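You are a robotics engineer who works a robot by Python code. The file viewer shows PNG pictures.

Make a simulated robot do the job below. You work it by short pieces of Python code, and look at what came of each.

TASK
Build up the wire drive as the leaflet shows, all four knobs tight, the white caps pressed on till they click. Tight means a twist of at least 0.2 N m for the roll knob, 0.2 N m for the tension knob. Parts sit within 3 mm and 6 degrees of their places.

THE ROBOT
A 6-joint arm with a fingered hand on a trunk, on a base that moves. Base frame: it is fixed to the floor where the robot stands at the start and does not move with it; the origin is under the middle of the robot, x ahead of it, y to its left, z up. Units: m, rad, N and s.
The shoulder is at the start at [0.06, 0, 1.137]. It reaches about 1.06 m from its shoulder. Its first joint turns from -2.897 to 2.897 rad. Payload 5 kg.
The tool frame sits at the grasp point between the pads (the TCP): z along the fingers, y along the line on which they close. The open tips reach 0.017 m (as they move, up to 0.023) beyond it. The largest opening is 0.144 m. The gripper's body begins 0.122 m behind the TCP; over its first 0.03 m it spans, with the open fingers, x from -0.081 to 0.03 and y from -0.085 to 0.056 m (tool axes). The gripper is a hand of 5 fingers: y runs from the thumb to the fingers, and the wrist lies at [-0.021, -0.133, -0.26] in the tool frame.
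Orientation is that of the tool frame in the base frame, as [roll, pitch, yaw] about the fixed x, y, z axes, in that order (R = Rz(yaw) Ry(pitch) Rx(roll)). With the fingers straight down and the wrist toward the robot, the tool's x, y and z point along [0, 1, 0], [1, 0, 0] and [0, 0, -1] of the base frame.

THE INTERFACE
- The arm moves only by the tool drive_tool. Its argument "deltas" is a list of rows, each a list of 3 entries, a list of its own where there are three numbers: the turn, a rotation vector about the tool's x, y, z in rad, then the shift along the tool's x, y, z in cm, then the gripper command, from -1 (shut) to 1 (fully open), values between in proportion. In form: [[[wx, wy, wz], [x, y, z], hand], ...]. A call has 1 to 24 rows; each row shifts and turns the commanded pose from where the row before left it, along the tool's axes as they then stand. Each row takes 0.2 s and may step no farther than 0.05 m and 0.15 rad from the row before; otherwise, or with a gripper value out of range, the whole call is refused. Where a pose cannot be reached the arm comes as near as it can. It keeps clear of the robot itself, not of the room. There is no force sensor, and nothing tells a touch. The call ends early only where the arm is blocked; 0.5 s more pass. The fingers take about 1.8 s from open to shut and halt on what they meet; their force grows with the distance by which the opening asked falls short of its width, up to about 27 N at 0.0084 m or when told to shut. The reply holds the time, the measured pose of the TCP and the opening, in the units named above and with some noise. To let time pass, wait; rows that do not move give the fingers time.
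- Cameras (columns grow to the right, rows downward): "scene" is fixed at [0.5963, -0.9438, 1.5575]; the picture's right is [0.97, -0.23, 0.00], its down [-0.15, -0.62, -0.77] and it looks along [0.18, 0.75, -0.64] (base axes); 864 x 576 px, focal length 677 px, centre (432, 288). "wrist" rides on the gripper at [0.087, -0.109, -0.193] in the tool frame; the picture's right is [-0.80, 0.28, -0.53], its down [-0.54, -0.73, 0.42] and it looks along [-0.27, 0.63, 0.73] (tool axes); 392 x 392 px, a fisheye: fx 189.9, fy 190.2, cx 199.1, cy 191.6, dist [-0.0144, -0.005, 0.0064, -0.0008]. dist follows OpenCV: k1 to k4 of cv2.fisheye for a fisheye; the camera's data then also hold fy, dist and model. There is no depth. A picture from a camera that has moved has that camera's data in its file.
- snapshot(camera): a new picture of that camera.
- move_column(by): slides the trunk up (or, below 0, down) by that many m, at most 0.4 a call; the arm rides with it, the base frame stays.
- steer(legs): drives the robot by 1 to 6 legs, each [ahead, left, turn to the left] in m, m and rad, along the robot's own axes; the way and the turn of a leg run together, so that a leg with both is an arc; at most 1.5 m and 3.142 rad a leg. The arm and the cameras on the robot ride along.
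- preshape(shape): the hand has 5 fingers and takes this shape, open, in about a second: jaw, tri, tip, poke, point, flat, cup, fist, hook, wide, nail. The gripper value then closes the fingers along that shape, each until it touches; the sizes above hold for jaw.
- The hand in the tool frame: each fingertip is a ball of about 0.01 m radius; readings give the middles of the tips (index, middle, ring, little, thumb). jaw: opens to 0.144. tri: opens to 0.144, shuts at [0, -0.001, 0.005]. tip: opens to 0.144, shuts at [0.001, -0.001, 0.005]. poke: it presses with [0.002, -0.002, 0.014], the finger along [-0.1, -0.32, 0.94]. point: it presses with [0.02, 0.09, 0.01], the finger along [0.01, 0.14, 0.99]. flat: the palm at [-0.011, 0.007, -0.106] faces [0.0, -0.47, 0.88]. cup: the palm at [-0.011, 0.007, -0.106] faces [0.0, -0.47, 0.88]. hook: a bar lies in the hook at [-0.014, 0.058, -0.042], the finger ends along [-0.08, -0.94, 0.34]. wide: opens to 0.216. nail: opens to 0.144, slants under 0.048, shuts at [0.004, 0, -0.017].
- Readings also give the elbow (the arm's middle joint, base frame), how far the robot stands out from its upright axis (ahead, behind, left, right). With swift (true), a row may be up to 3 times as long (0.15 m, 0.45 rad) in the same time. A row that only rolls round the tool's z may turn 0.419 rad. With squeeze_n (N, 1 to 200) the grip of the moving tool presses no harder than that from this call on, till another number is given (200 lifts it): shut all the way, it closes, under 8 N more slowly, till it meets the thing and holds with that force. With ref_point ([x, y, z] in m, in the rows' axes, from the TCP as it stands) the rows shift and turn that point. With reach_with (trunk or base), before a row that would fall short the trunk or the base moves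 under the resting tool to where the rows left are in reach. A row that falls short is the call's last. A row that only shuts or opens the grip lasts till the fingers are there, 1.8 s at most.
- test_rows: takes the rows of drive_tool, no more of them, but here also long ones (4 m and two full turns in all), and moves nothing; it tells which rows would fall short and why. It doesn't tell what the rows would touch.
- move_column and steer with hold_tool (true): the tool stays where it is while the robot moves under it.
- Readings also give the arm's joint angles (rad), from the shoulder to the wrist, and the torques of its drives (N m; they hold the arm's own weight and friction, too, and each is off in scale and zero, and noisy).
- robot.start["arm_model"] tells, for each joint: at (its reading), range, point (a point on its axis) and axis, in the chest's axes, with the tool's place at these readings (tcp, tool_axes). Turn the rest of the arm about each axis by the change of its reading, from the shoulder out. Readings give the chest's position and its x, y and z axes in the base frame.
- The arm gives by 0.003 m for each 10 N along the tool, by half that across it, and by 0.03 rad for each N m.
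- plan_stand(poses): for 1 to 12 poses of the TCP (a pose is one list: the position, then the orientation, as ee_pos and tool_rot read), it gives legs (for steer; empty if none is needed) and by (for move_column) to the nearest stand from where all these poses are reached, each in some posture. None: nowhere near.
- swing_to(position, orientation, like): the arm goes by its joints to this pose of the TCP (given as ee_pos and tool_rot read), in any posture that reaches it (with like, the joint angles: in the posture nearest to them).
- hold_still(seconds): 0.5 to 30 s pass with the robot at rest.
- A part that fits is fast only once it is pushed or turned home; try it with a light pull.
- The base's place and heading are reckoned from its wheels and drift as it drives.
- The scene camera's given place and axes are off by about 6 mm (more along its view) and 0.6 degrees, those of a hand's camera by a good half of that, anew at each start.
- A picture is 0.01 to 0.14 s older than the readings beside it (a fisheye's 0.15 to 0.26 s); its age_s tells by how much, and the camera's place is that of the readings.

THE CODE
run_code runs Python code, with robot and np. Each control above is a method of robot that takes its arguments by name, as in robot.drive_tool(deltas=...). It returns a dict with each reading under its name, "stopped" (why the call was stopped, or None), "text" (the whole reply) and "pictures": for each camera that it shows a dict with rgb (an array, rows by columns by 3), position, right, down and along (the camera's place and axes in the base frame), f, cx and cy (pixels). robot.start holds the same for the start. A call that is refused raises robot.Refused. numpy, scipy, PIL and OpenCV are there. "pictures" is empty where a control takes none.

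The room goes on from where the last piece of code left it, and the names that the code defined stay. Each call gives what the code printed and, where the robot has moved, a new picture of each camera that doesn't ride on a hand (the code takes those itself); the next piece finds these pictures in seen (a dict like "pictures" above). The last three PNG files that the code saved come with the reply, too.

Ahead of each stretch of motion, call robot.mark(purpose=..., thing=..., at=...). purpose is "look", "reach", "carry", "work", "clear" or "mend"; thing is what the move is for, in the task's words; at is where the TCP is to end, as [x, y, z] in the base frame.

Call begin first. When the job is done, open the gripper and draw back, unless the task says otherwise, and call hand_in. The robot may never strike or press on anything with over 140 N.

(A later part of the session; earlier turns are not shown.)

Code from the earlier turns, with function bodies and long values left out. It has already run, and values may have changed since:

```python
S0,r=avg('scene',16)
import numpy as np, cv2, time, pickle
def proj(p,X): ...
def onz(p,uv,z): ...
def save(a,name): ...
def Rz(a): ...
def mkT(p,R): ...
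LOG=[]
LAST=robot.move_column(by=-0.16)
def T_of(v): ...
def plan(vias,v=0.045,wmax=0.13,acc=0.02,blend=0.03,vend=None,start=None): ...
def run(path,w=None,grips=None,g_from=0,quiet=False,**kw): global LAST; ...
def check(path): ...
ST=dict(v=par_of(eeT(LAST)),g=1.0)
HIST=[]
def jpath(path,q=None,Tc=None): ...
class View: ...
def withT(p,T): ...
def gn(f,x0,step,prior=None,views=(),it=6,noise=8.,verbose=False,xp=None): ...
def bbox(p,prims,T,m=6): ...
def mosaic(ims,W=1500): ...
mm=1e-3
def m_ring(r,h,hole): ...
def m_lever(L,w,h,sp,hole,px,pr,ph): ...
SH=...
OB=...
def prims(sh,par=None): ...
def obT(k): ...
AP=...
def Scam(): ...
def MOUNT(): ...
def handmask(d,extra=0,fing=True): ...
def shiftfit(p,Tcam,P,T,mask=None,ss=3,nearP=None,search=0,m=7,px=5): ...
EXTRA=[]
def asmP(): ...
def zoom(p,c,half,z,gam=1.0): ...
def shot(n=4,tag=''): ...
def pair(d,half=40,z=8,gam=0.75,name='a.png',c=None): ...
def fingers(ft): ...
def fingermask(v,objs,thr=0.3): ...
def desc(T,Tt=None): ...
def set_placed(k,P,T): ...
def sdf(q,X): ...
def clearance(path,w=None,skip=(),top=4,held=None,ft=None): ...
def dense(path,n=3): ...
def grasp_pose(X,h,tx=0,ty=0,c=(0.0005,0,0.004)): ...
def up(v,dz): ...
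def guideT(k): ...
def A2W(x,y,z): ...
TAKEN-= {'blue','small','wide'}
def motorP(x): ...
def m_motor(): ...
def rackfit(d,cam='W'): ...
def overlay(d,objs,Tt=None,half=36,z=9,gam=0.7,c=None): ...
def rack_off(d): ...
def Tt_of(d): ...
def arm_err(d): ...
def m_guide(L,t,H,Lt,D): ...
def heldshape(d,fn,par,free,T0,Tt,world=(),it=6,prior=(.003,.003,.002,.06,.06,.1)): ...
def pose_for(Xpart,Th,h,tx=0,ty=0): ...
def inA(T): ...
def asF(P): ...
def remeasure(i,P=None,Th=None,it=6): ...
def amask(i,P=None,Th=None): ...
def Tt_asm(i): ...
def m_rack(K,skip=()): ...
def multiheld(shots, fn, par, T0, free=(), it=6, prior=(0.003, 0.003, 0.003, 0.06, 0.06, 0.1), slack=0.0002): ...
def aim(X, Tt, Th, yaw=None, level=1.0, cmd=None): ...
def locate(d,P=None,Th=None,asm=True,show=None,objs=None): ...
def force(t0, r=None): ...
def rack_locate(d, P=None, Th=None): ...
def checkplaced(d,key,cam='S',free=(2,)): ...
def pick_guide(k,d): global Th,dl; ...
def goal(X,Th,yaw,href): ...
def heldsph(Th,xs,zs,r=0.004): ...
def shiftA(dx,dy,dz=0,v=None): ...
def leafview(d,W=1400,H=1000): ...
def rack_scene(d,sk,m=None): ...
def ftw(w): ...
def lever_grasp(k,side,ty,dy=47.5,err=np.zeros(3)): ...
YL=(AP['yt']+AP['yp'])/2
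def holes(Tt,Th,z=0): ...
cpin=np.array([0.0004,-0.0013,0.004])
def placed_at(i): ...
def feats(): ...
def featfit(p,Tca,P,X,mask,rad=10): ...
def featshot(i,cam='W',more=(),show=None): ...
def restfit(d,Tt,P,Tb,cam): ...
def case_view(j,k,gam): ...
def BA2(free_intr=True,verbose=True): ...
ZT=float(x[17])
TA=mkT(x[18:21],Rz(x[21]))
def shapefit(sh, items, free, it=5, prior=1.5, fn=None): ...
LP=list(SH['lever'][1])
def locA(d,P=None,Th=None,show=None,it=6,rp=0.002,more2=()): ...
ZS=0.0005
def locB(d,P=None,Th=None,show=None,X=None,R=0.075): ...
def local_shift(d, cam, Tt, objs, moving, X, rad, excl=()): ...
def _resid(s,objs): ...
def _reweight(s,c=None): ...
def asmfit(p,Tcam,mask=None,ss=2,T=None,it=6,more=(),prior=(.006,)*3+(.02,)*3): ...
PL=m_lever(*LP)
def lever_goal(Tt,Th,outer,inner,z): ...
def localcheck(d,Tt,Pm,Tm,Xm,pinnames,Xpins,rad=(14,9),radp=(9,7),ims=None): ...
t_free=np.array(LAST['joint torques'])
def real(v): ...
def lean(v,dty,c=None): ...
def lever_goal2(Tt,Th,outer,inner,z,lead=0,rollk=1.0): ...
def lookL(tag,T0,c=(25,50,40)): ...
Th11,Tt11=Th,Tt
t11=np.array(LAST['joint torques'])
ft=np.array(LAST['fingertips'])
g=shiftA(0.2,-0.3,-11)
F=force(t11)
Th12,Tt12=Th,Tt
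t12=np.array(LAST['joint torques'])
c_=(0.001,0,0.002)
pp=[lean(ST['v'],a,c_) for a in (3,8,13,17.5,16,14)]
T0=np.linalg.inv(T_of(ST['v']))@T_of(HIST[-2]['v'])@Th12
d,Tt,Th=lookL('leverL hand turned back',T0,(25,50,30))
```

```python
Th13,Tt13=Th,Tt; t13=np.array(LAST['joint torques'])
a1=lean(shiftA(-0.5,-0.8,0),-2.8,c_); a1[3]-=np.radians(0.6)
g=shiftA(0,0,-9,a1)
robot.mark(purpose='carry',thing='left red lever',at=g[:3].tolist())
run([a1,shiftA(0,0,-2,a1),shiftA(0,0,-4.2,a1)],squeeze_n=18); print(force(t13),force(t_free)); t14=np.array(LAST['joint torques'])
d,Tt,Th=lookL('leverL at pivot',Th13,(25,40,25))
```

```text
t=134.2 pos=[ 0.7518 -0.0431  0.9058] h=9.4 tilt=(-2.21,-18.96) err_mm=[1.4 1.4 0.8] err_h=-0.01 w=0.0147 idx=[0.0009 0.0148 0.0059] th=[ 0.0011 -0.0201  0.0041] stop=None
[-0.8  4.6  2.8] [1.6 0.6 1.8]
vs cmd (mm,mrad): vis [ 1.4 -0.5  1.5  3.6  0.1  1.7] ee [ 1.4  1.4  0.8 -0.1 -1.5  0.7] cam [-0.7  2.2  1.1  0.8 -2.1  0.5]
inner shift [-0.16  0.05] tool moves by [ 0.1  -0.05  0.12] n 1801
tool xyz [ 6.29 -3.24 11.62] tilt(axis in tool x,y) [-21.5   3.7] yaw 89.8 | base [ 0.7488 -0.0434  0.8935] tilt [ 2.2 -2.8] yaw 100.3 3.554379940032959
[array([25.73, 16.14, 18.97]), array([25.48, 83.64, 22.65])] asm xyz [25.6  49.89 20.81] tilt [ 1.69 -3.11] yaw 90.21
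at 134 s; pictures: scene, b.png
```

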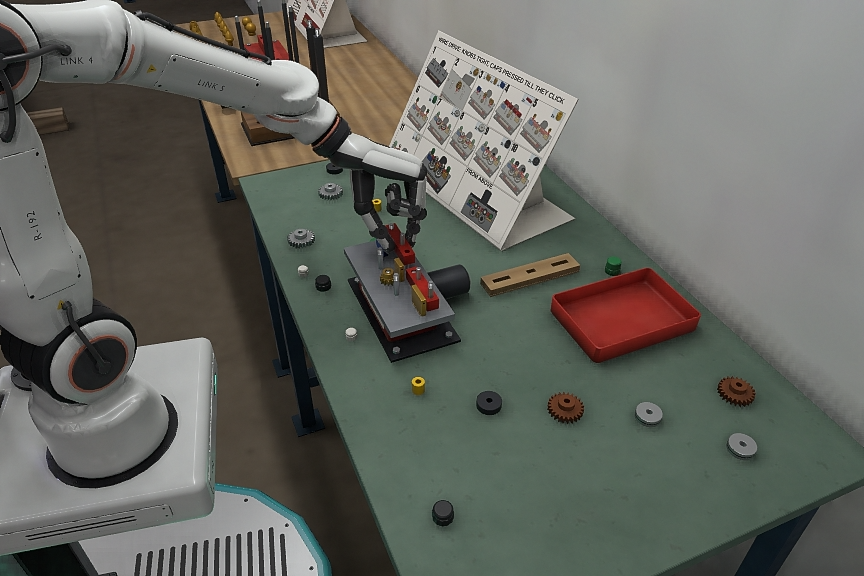

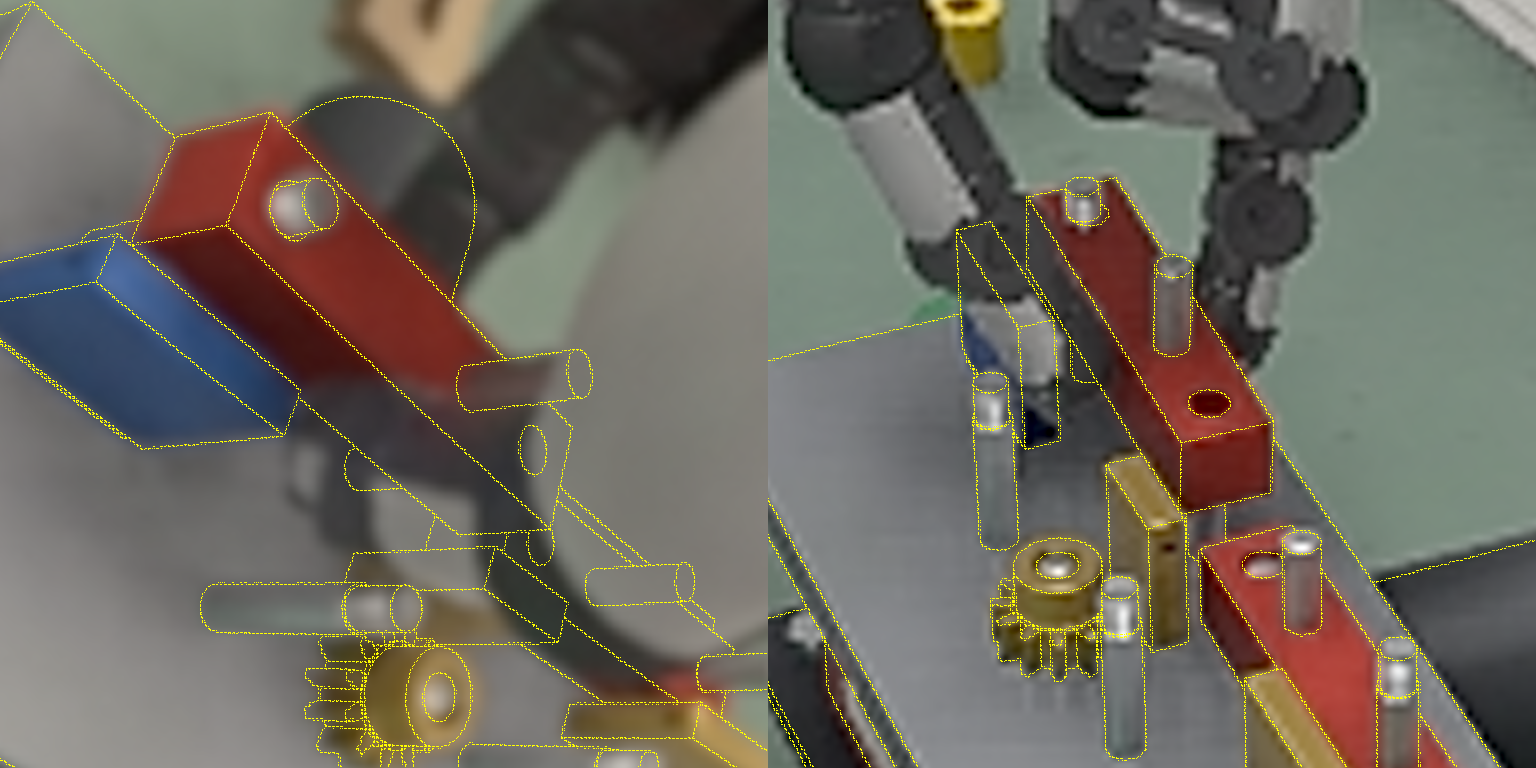

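```python
Th14,Tt14=Th,Tt
a1=lean(shiftA(0,0,2.6),-2.0,c_); a2=lean(shiftA(0,0,2.6),-3.8,c_)
g=shiftA(0,0,-6.5,a2)
robot.mark(purpose='mend',thing='left red lever',at=g[:3].tolist())
run([a1,a2,a2,shiftA(0,0,-2,a2),shiftA(0,0,-4.3,a2),g],squeeze_n=18); print(force(t14),force(t_free),force(t12)); t15=np.array(LAST['joint torques'])
d,Tt,Th=lookL('leverL at pivot 2',Th14,(25,40,25))
```

```text
t=135.8 pos=[ 0.7507 -0.0424  0.902 ] h=9.5 tilt=(-2.10,-22.75) err_mm=[0.3 1.9 0.9] err_h=0.11 w=0.0140 idx=[0.0009 0.0148 0.0059] th=[ 0.0011 -0.0201  0.0041] stop=None
[ 0.5  1.3 -3. ] [ 2.   2.1 -1.3] [ 1.  -0.1  1.9]
vs cmd (mm,mrad): vis [ 0.9 -1.3  0.4  4.2 -0.2  0.7] ee [0.3 1.9 0.9 1.9 0.5 1.1] cam [-0.4  1.   0.9  3.1 -1.  -0.3]
inner shift [-0.23 -0.04] tool moves by [ 0.06 -0.14  0.17] n 1854
tool xyz [ 6.88 -3.33 10.65] tilt(axis in tool x,y) [-22.    3.7] yaw 89.1 | base [ 0.748  -0.0441  0.8891] tilt [1.6 0.5] yaw 99.7 3.781895875930786
[array([24.53, 15.47, 16.57]), array([24.96, 83.07, 16.36])] asm xyz [24.74 49.27 16.46] tilt [1.69 0.16] yaw 89.63
at 136 s; pictures: scene, b.png
```

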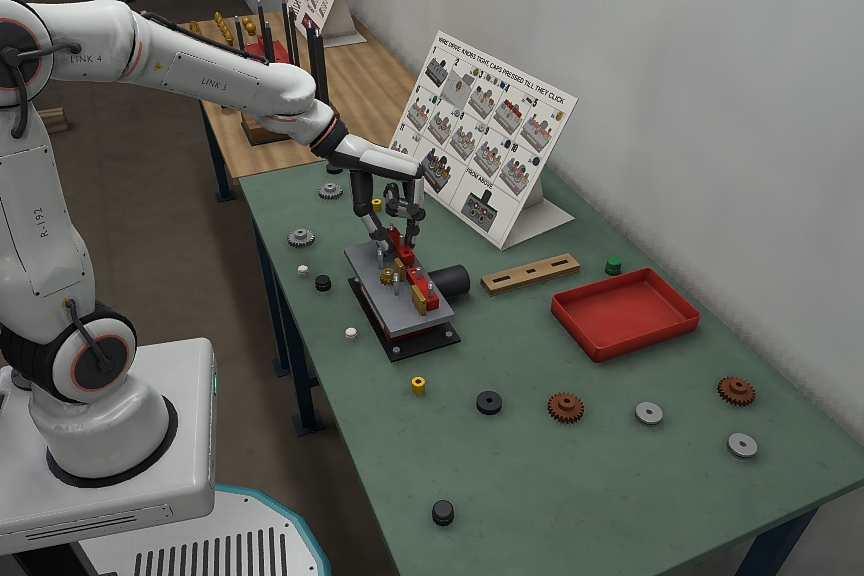

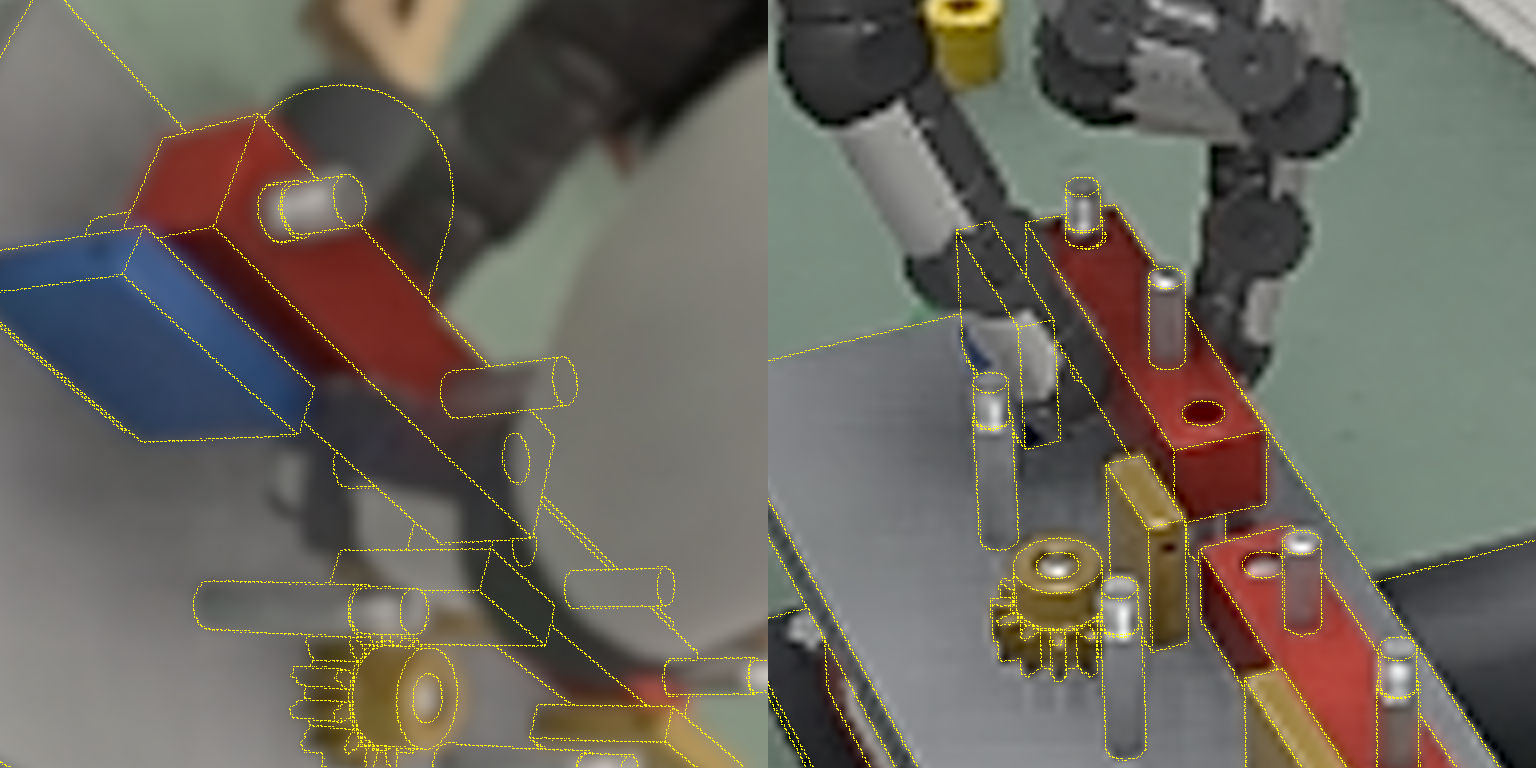

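```python
Th15,Tt15=Th,Tt
g=shiftA(0.4,0,-4.6)
robot.mark(purpose='carry',thing='left red lever',at=g[:3].tolist())
run([shiftA(0.4,0,-1.2),shiftA(0.4,0,-3),g],squeeze_n=18); print(force(t15),force(t12)); t16=np.array(LAST['joint torques'])
d,Tt,Th=lookL('leverL on pivot',Th15,(25,40,20))
```

```text
t=136.7 pos=[ 0.7525 -0.0443  0.899 ] h=9.6 tilt=(-1.98,-22.80) err_mm=[ 1.8 -0.   2.5] err_h=0.22 w=0.0140 idx=[0.0009 0.0148 0.0059] th=[-0.0004 -0.0203  0.0047] stop=None
[-1.3 -0.7  4.7] [-0.3 -0.9  6.6]
vs cmd (mm,mrad): vis [ 0.9 -0.9  1.8  4.9 -0.3  1.6] ee [ 1.8 -0.   2.5  3.9  2.5  0.1] cam [ 0.1  1.2  0.9  4.1 -0.6  0.9]
inner shift [-0.29 -0.15] tool moves by [-0.   -0.25  0.21] n 1818
tool xyz [ 6.63 -3.01 11.38] tilt(axis in tool x,y) [-22.2   3. ] yaw 89.8 | base [ 0.7488 -0.0442  0.8854] tilt [1.  0.1] yaw 100.3 4.059719085693359
[array([25.63, 15.3 , 12.75]), array([25.33, 82.9 , 12.82])] asm xyz [25.48 49.1  12.78] tilt [ 1.   -0.06] yaw 90.26
at 137 s; pictures: scene, b.png
```

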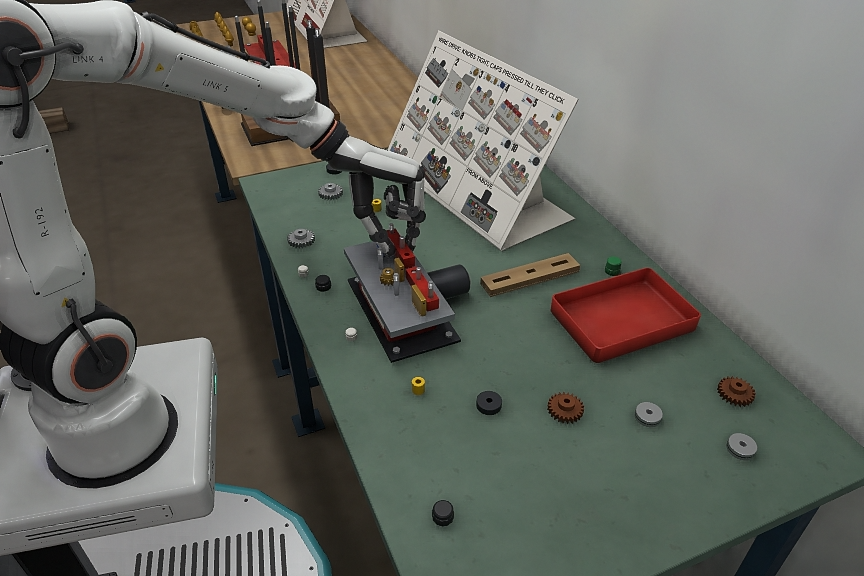

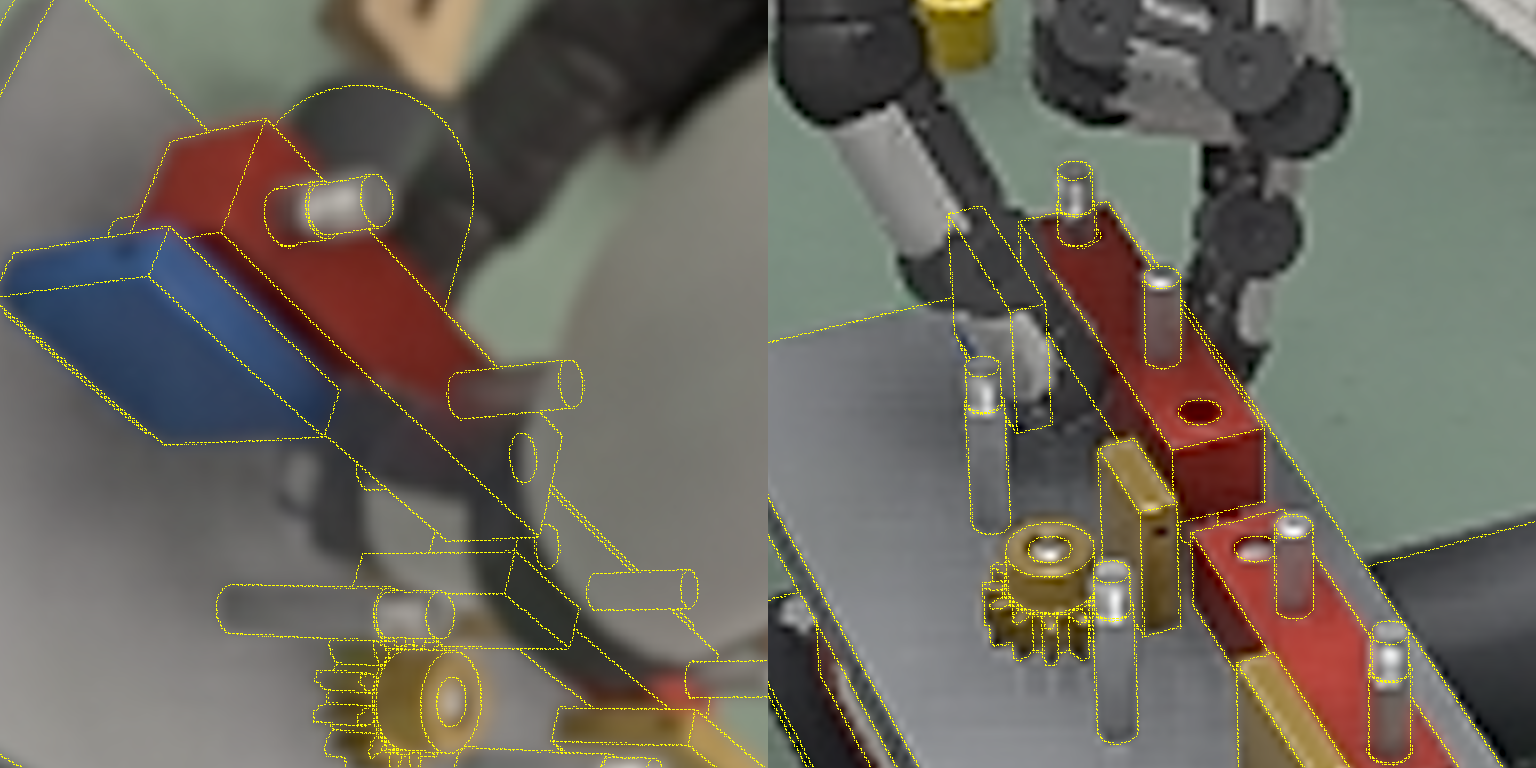

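```python
Th16,Tt16=Th,Tt
robot.mark(purpose='clear',thing='left red lever',at=ST['v'][:3].tolist())
run([shiftA(0,-0.6,0.8)]*3,w=0.026); print(force(t15))
d=shot(4,'leverL released')
Tb=TA@mkT([AP['xp']*mm,YL*mm,ZS],Rz(np.pi/2))
Tt=locB(d)
save(np.hstack(overlay(d,[(PL,Tb),(asmP(),TA)],Tt,half=48,z=8,c=A2W(25,40,20))),'b.png')
```

```text
t=137.7 pos=[ 0.751  -0.0437  0.8962] h=9.5 tilt=(-2.15,-22.98) err_mm=[ 0.1  1.1 -1.1] err_h=0.05 w=0.0242 idx=[0.     0.0231 0.0058] th=[-0.0005 -0.0259  0.0039] stop=None
[ 0.5  0.2 -0.6]
vs cmd (mm,mrad): vis [ 0.5 -1.5 -1.1  4.8 -1.   0.4] ee [ 0.1  1.1 -1.1  0.9 -0.5 -2.9] cam [-0.8  0.9 -0.1  2.9 -2.  -2.2]
inner shift [-0.13 -0.19] tool moves by [-0.08 -0.19  0.09] n 2216
at 138 s; pictures: scene, b.png
```

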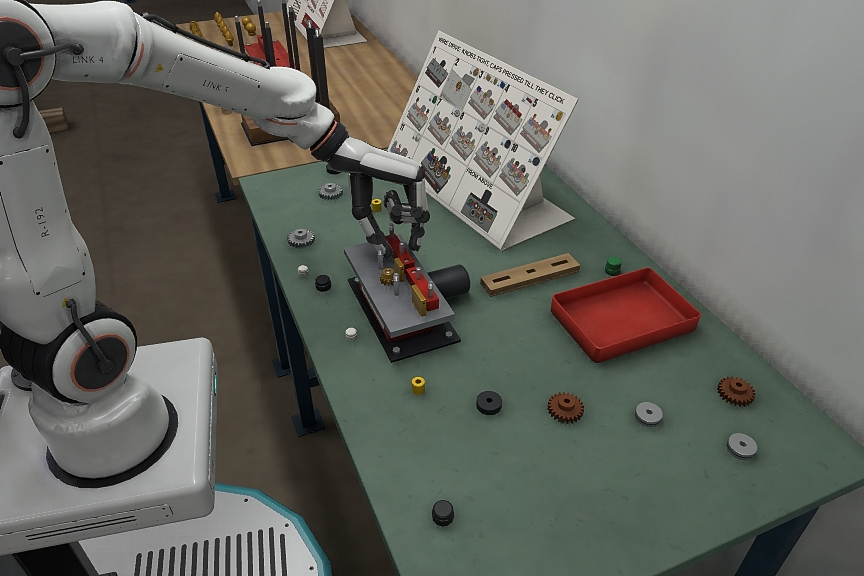

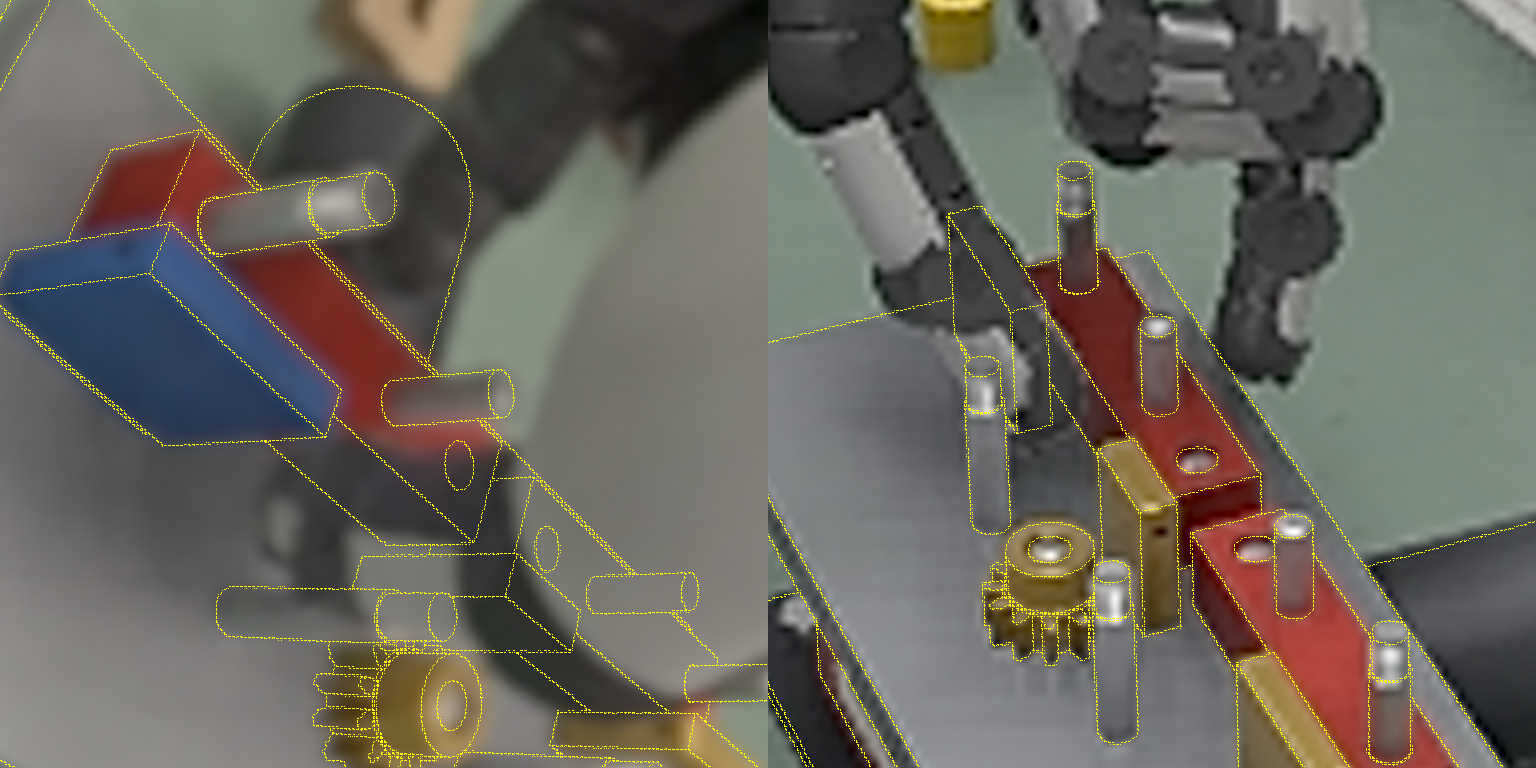

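```python
set_placed('levL',m_lever(*LP),mkT([AP['xp']*mm,YL*mm,ZS],Rz(np.pi/2)))
print(checkplaced(d,'levL')[0],checkplaced(d,'blue',cam='W')[0],TAKEN)
ims=[]; best={}
for k in ['yelL','yelR','gknobL','gknobR','bknobL','bknobR','capL','capR','rollA','brollR','gearA']:
    c=[]
    for i,x in enumerate(LOG):
        if 'Tw' not in x or i<3: continue
        X=obT(k)[:3,3]+[0,0,0.008]; pc=(np.linalg.inv(x['Tw'])@np.r_[X,1])[:3]
        if np.arctan2(np.hypot(*pc[:2]),pc[2])>0.9: continue
        uv=proj(withT(x['W'],x['Tw']),X); m_=handmask(x)
        if m_[int(uv[1])-6:int(uv[1])+7,int(uv[0])-6:int(uv[0])+7].min()<1: continue
        c.append((np.linalg.norm(pc),i,uv))
    c.sort(key=lambda a:a[0]); best[k]=[(i,round(r,2)) for r,i,_ in c[:4]]
    if c: o,_=zoom(LOG[c[0][1]]['W'],c[0][2],16,7,0.7); ims.append(o)
    o,_=zoom(LOG[3]['S'] if k not in('gknobL',) else LOG[0]['S'],proj(withT(S0,Scam()),obT(k)[:3,3]+[0,0,0.008]),16,7,0.7); ims.append(o)
print(best); save(mosaic(ims,1400),'a.png')
```

```text
[-0.04] [0.35] {'blue', 'leverR', 'wide', 'pinion', 'leverL', 'small'}
{'yelL': [(50, np.float64(0.35)), (49, np.float64(0.35)), (48, np.float64(0.35)), (11, np.float64(0.4))], 'yelR': [(6, np.float64(0.23)), (5, np.float64(0.23)), (4, np.float64(0.28)), (30, np.float64(0.29))], 'gknobL': [(60, np.float64(0.25)), (65, np.float64(0.25)), (64, np.float64(0.25)), (63, np.float64(0.26))], 'gknobR': [(33, np.float64(0.56)), (25, np.float64(0.56)), (24, np.float64(0.57)), (46, np.float64(0.57))], 'bknobL': [(65, np.float64(0.24)), (60, np.float64(0.24)), (64, np.float64(0.24)), (63, np.float64(0.25))], 'bknobR': [(6, np.float64(0.23)), (5, np.float64(0.23)), (4, np.float64(0.28)), (3, np.float64(0.43))], 'capL': [(11, np.float64(0.28)), (9, np.float64(0.29)), (8, np.float64(0.3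)), (7, np.float64(0.32))], 'capR': [(19, np.float64(0.28)), (18, np.float64(0.29)), (17, np.float64(0.29)), (11, np.float64(0.29))], 'rollA': [(33, np.float64(0.3)), (32, np.float64(0.32)), (6, np.float64(0.4)), (5, np.float64(0.4))], 'brollR': [(6, np.float64(0.24)), (5, np.float64(0.25)), (33, np.float64(0.28)), (4, np.float64(0.29))], 'gearA': [(19, np.float64(0.4)), (18, np.float64(0.41)), (17, np.float64(0.41)), (16, np.float64(0.42))]}
at 138 s; pictures: a.png
```

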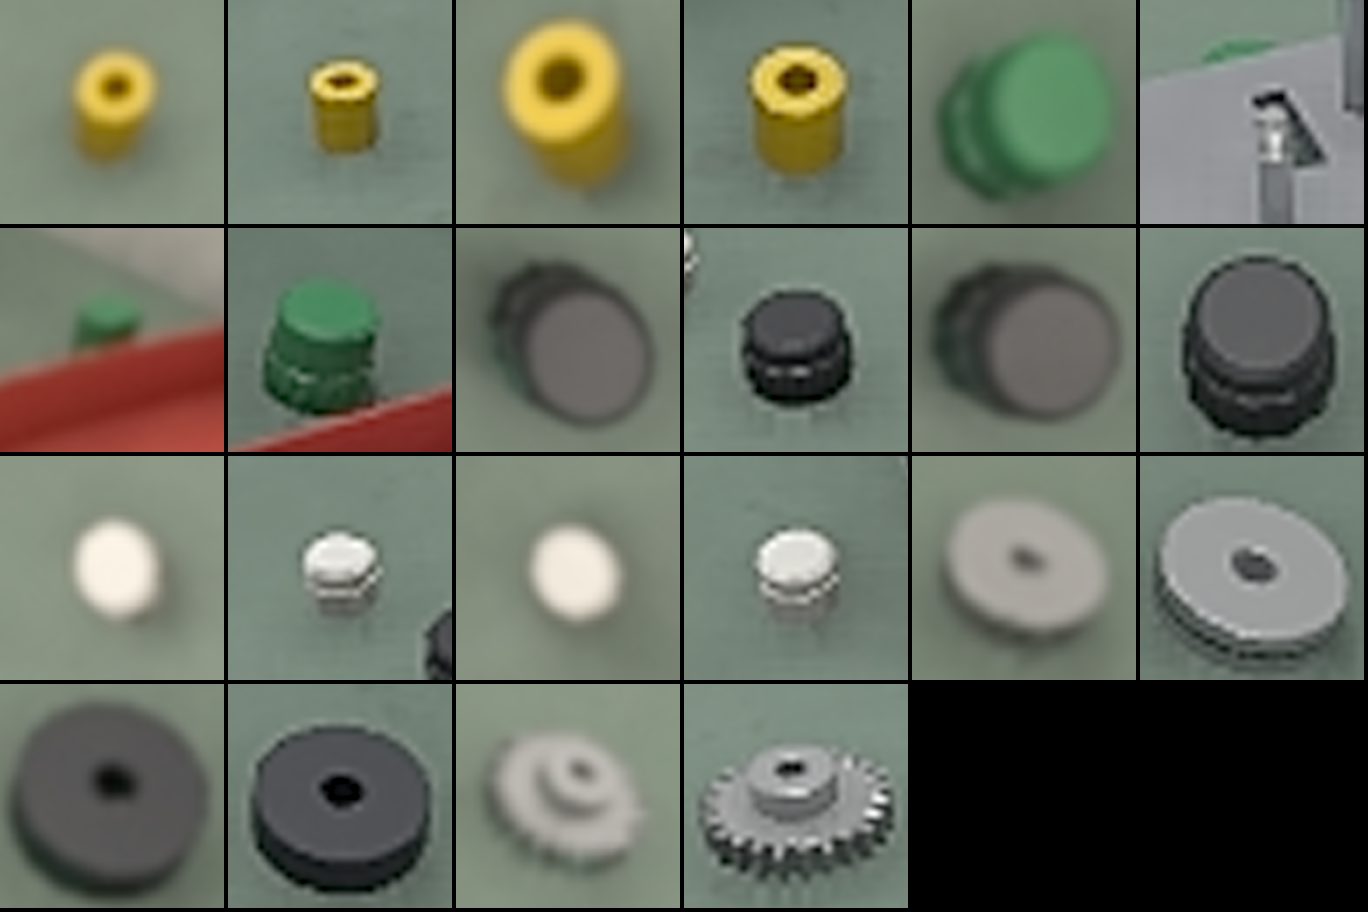

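```python
for k in ('gknobR',):
    r=shiftfit(LOG[65]['S'],Scam(),prims(OB[k][0]),obT(k),search=4); X=onz(withT(LOG[65]['S'],Scam()),r['uv'],ZT); print(k,X,OB[k]); OB[k][1:3]=X[:2].tolist()
ims=shapefit('gknob',[('gknobL',60,'W'),('gknobL',65,'W'),('gknobL',50,'W'),('gknobL',52,'W'),('gknobR',65,'S'),('gknobR',3,'S')],(0,1,2,3))
ims+=shapefit('bknob',[('bknobL',60,'W'),('bknobL',65,'W'),('bknobL',65,'S'),('bknobR',65,'S'),('bknobR',6,'W')],(0,1,2,3))
ims+=shapefit('yel',[('yelL',50,'W'),('yelL',49,'W'),('yelL',65,'S'),('yelL',3,'S'),('yelR',65,'S'),('yelR',30,'W'),('yelR',6,'W')],(0,1,2))
save(mosaic(ims),'a.png'); print({k:np.round(OB[k][1:3],4) for k in OB})
```

```text
gknobR [ 1.1302 -0.0795  0.8045] ['gknob', np.float64(1.138906030738518), np.float64(-0.07396259646062228), np.float64(5.534539822432695e-12)]
gknob [13.09 15.92 11.33 23.22] was [13.39 10.24 12.01 22.65] e 3.51 {'gknobL': [-3.4, 0.7], 'gknobR': [-0.4, -0.8]}
bknob [13.47 10.28 11.63 17.96] was [13.39 10.24 12.01 18.02] e 3.41 {'bknobL': [-0.1, -1.3], 'bknobR': [0.2, 0.2]}
yel [ 9.5  18.4   4.21] was [ 9.48 18.99  4.18] e 4.69 {'yelL': [-0.1, 1.2], 'yelR': [0.2, 0.8]}
{'pinion': array([ 0.8149, -0.4497]), 'bg1': array([ 0.9259, -0.3625]), 'bg2': array([ 1.1814, -0.3907]), 'brollR': array([ 0.8217, -0.3298]), 'brollL': array([0.6875, 0.3966]), 'rollA': array([ 1.036 , -0.4015]), 'rollB': array([ 1.1332, -0.4808]), 'yelR': array([ 0.729 , -0.2779]), 'yelL': array([0.7512, 0.2189]), 'bknobR': array([ 0.7139, -0.4884]), 'bknobL': array([ 0.6188, -0.0055]), 'gknobR': array([ 1.1297, -0.0803]), 'capR': array([ 0.6484, -0.1428]), 'capL': array([0.5878, 0.0395]), 'gearA': array([0.5931, 0.1442]), 'gearB': array([0.667, 0.3  ]), 'leverR': array([ 0.9675, -0.5008]), 'leverL': array([0.567 , 0.3824]), 'gknobL':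 array([0.7256, 0.0751])}
at 138 s; pictures: a.png
```

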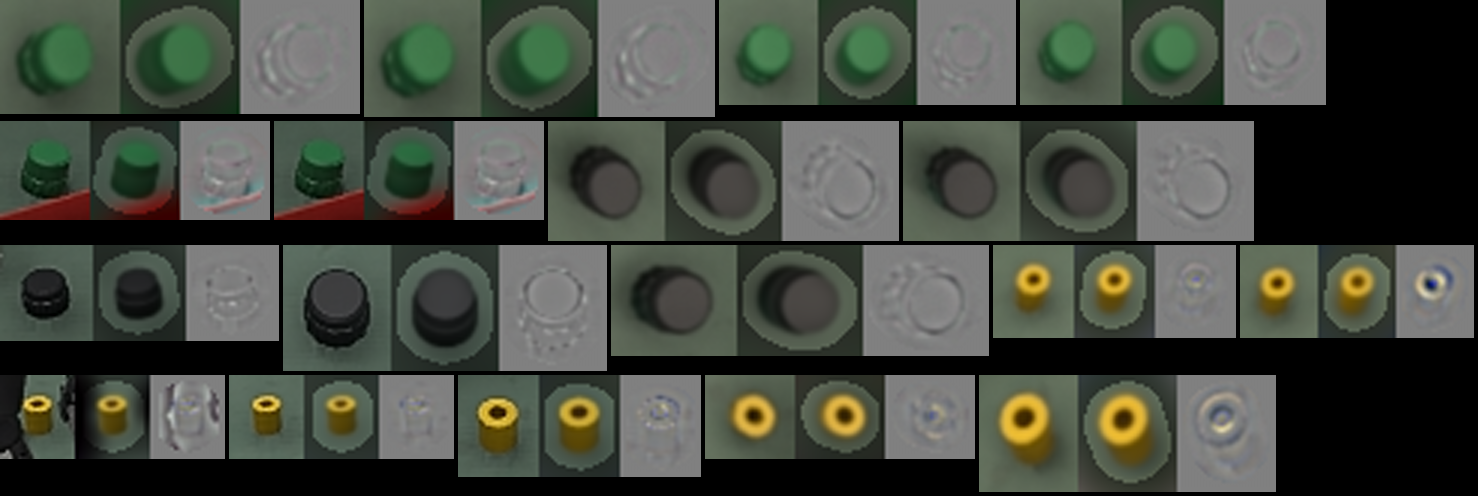

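```python
SH['yel']=(m_ring,[9.5,18.8,4.25])
ERR=np.array([0.0007,-0.0013,0.0])
def gpose(k,h,zc,dz=0,tx=0,ty=0,off=(0,0)):
    o=OB[k]; return grasp_pose(np.array([o[1]+off[0],o[2]+off[1],ZT+zc+dz])-ERR,h,tx,ty,cpin)
def realp(path,e=None):
    P=np.array(path,float).copy(); P[:,:3]+=ERR if e is None else e; return P
hov=gpose('yelL',10,0.013,0.035)
v1=shiftA(0,1.5,28); v2=lean(shiftA(0,6,62),8); v3=hov.copy(); v3[2]=v2[2]-0.005; v3[1]-=0.07; v3[5]=np.radians(-4)
path=plan([v1,v2,v3,hov],v=0.045,acc=0.016,blend=[0.012,0.025,0.05]); print(len(path))
D=realp(dense(path))
print(clearance(D[:12],ft=np.array(LAST['fingertips']),top=4)); print(clearance(D[9:],ft=ftw(0.036),top=4))
print(np.round((np.linalg.inv(TA)@np.c_[np.array(path)[:,:3],np.ones(len(path))].T).T[:,:3]*1000)); print(check(path)); print(jpath(path)[:,[0,1,3,4,5,6,7]].round(2))
```

```text
11
[('_sL', 1.2, 'F_t1', 0), ('_tsL', 1.7, 'F_t1', 0), ('levLlev', 2.5, 'F_t0', 0), ('blueg', 3.9, 'F_t1', 0)]
[('yelL', 25.3, 'F_t0', 24), ('_ttL', 28.1, 'F_tn', 2), ('_tL', 35.4, 'F_tn', 2), ('table', 37.3, 'F_tn', 24)]
[[ 27.  49.  36.]
 [ 27.  51.  62.]
 [ 30.  69.  86.]
 [ 38. 111.  85.]
 [ 46. 153.  84.]
 [ 54. 195.  83.]
 [ 62. 235.  71.]
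 [ 67. 267.  43.]
 [ 71. 289.  11.]
 [ 74. 303.  -9.]
 [ 75. 309. -16.]]
every row is in reach
fingertips at the last pose, as now bent (base frame): [[0.777, 0.225, 0.851], [0.75, 0.208, 0.929], [0.749, 0.185, 0.94], [0.751, 0.168, 0.949], [0.728, 0.217, 0.853]]
[[-0.75 -0.02  2.14 -1.21  0.96  0.79  1.  ]
 [-0.74 -0.07  2.11 -1.14  0.97  0.71  1.  ]
 [-0.71 -0.1   2.07 -0.99  0.93  0.64  1.  ]
 [-0.76 -0.04  1.99 -0.96  0.94  0.67  1.  ]
 [-0.81  0.03  1.92 -0.94  0.96  0.7   1.  ]
 [-0.85  0.1   1.83 -0.91  0.97  0.73  1.  ]
 [-0.88  0.18  1.76 -0.89  0.95  0.78  1.  ]
 [-0.91  0.26  1.73 -0.89  0.9   0.87  1.  ]
 [-0.93  0.33  1.72 -0.91  0.84  0.96  1.  ]
 [-0.94  0.37  1.71 -0.92  0.8   1.02  1.  ]
 [-0.94  0.39  1.71 -0.93  0.79  1.05  1.  ]]
at 138 s; pictures: scene
```

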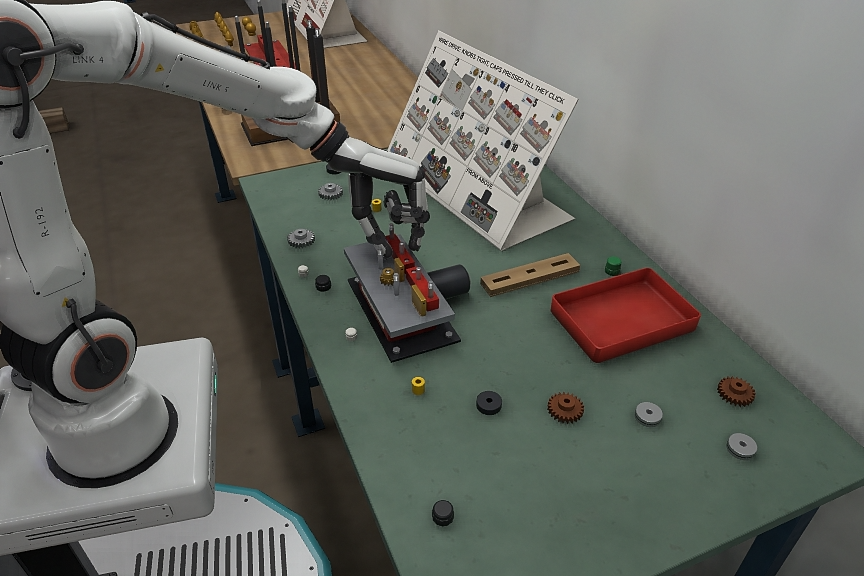

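```python
robot.mark(purpose='reach',thing='left yellow sleeve',at=hov[:3].tolist())
run(path,w=0.036,g_from=3)
d=shot(4,'over yelL')
def tablefit(d,k,Tt=None,cams='W',show=None,P=None,yaw=False):
    Tt=mkT(T_of(d['cmd'])[:3,3]+ERR,T_of(d['cmd'])[:3,:3]) if Tt is None else Tt
    P=prims(OB[k][0]) if P is None else P; out={}
    for cam in cams:
        C=np.linalg.inv(Tt@MOUNT()) if cam=='W' else np.linalg.inv(Scam()); Tb=obT(k)
        oth=[(fingers(d['rd']['fingertips']),C@Tt)]
        v=View(d[cam],bbox(withT(d[cam],np.linalg.inv(C)),P,Tb,12),ss=4,mask=handmask(d,fing=False) if cam=='W' else None); w0=v.wt.copy()
        f=lambda x:v.resid([(P,C@Tb@mkT([x[0],x[1],0],Rz(x[2])))]+oth)
        v.wt=w0*fingermask(v,[(P,C@Tb)]+oth,0.1); v.near([(P,C@Tb)],8)
        gr=np.arange(-6,6.1,2)*mm; x=np.array(min((float(np.abs(f([a,b,0])).sum()),a,b,0.) for a in gr for b in gr)[1:])
        x,_,e=gn(f,x,[3e-4,3e-4,.01],[.004,.004,.2 if yaw else 1e-4],[v],it=6)
        out[cam]=Tb@mkT([x[0],x[1],0],Rz(x[2])); print(k,cam,np.round(out[cam][:2,3],4),'moved',np.round((out[cam][:2,3]-Tb[:2,3])*1000,1),'e %.1f'%e)
        if show is not None: show.append(v.show(4))
    return out
show=[]; o=tablefit(d,'yelL',cams='WS',show=show); save(mosaic(show),'b.png'); pair(d,half=60,z=6,c=obT('yelL')[:3,3]+[0,0,0.025]);
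```

```text
t=140.6 pos=[0.7534 0.2205 0.8566] h=9.8 tilt=(0.03,-0.29) err_mm=[1.5 0.5 0.1] err_h=-0.19 w=0.0369 idx=[0.     0.0283 0.0051] th=[ 0.0001 -0.0288  0.004 ] stop=None
yelL W [0.7508 0.2182] moved [-0.4 -0.6] e 2.5
yelL S [0.7515 0.218 ] moved [ 0.3 -0.8] e 2.6
at 141 s; pictures: scene, b.png, a.png
```

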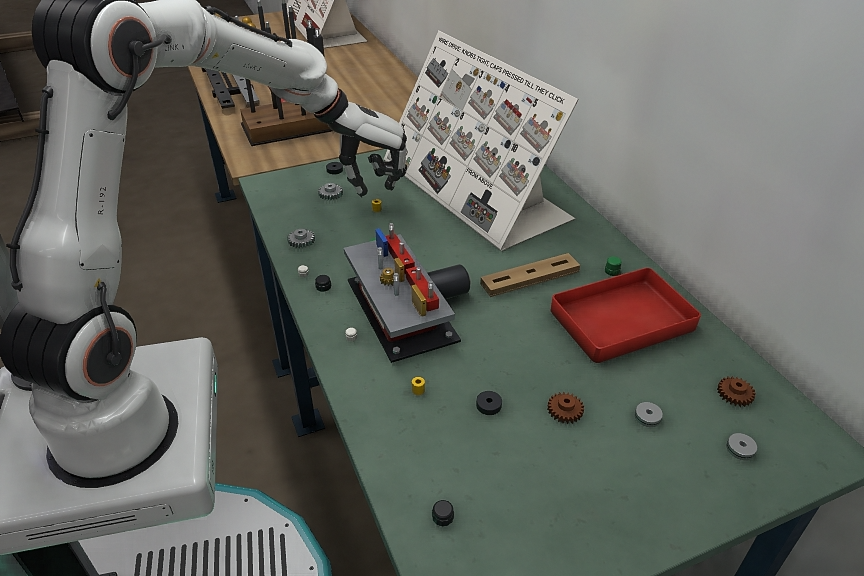

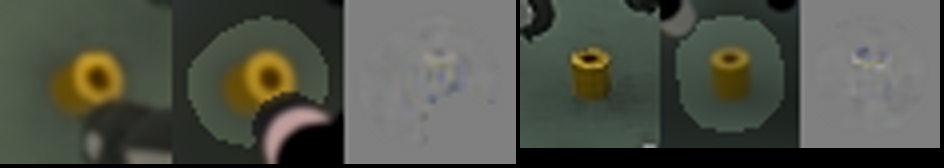

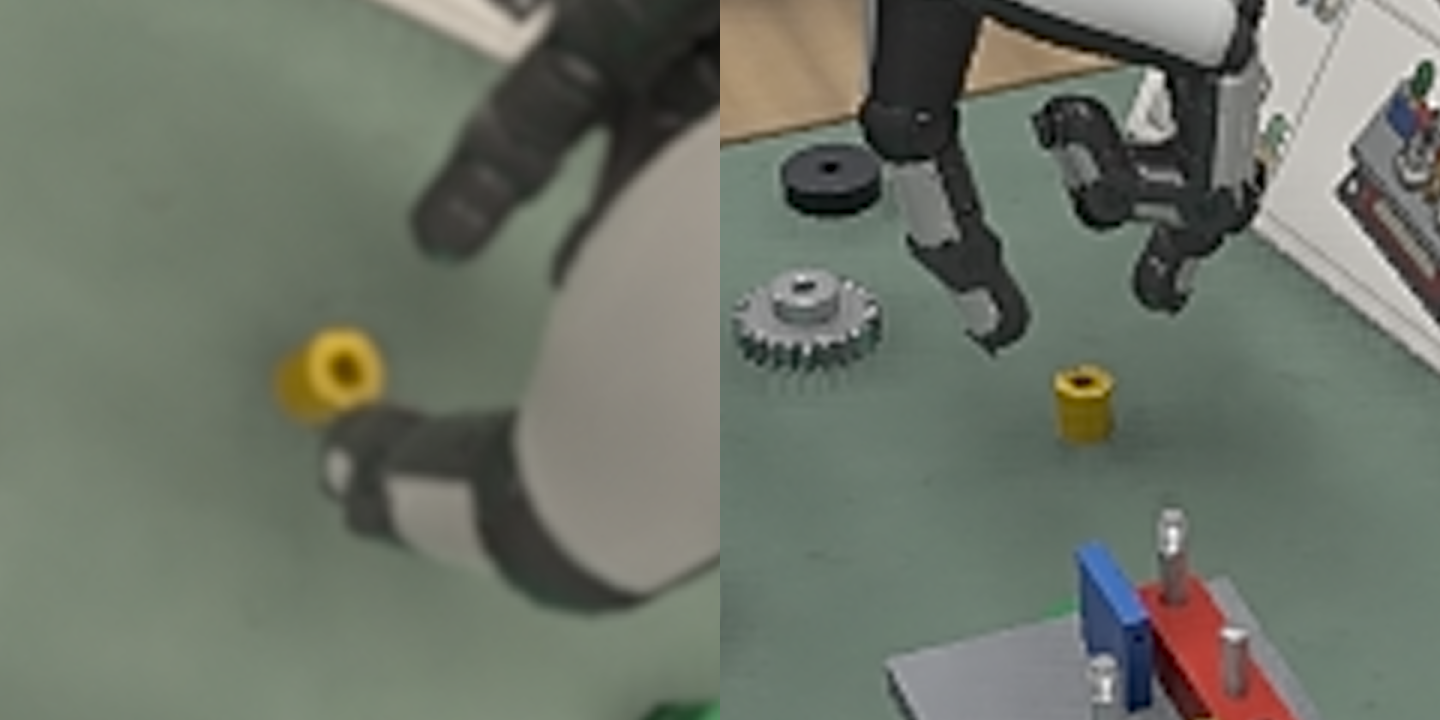

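```python
OB['yelL'][1:3]=o['W'][:2,3].tolist()
g=gpose('yelL',10,0.0128)
robot.mark(purpose='reach',thing='left yellow sleeve',at=g[:3].tolist())
path=plan([g],v=0.02,acc=0.012,vend=0.005); run(path,w=0.028,g_from=0)
run([g],w=0,squeeze_n=14)
d=shot(4,'yelL gripped'); show=[]; o=tablefit(d,'yelL',cams='WS',show=show); save(mosaic(show),'b.png'); pair(d,half=40,z=9);
Tq=mkT(T_of(d['cmd'])[:3,3]+ERR,T_of(d['cmd'])[:3,:3]); print(desc(np.linalg.inv(Tq)@o['W']))
```

```text
t=141.9 pos=[0.7528 0.22   0.8198] h=9.8 tilt=(0.03,-0.29) err_mm=[ 1.3  0.6 -1.5] err_h=-0.19 w=0.0251 idx=[0.0009 0.0226 0.0055] th=[-0.0001 -0.0228  0.004 ] stop=None
t=143.2 pos=[0.7527 0.2201 0.8199] h=9.8 tilt=(-0.03,-0.29) err_mm=[ 1.2  0.7 -1.4] err_h=-0.19 w=0.0128 idx=[0.0026 0.0156 0.0058] th=[-0.0004 -0.0176  0.0039] stop=None
yelL W [0.7521 0.2196] moved [1.3 1.3] e 2.5
yelL S [0.7521 0.2204] moved [1.3 2.2] e 2.3
tool xyz [ 1.49  0.23 16.8 ] tilt(axis in tool x,y) [0. 0.] yaw -10.0
at 143 s; pictures: scene, b.png, a.png
```

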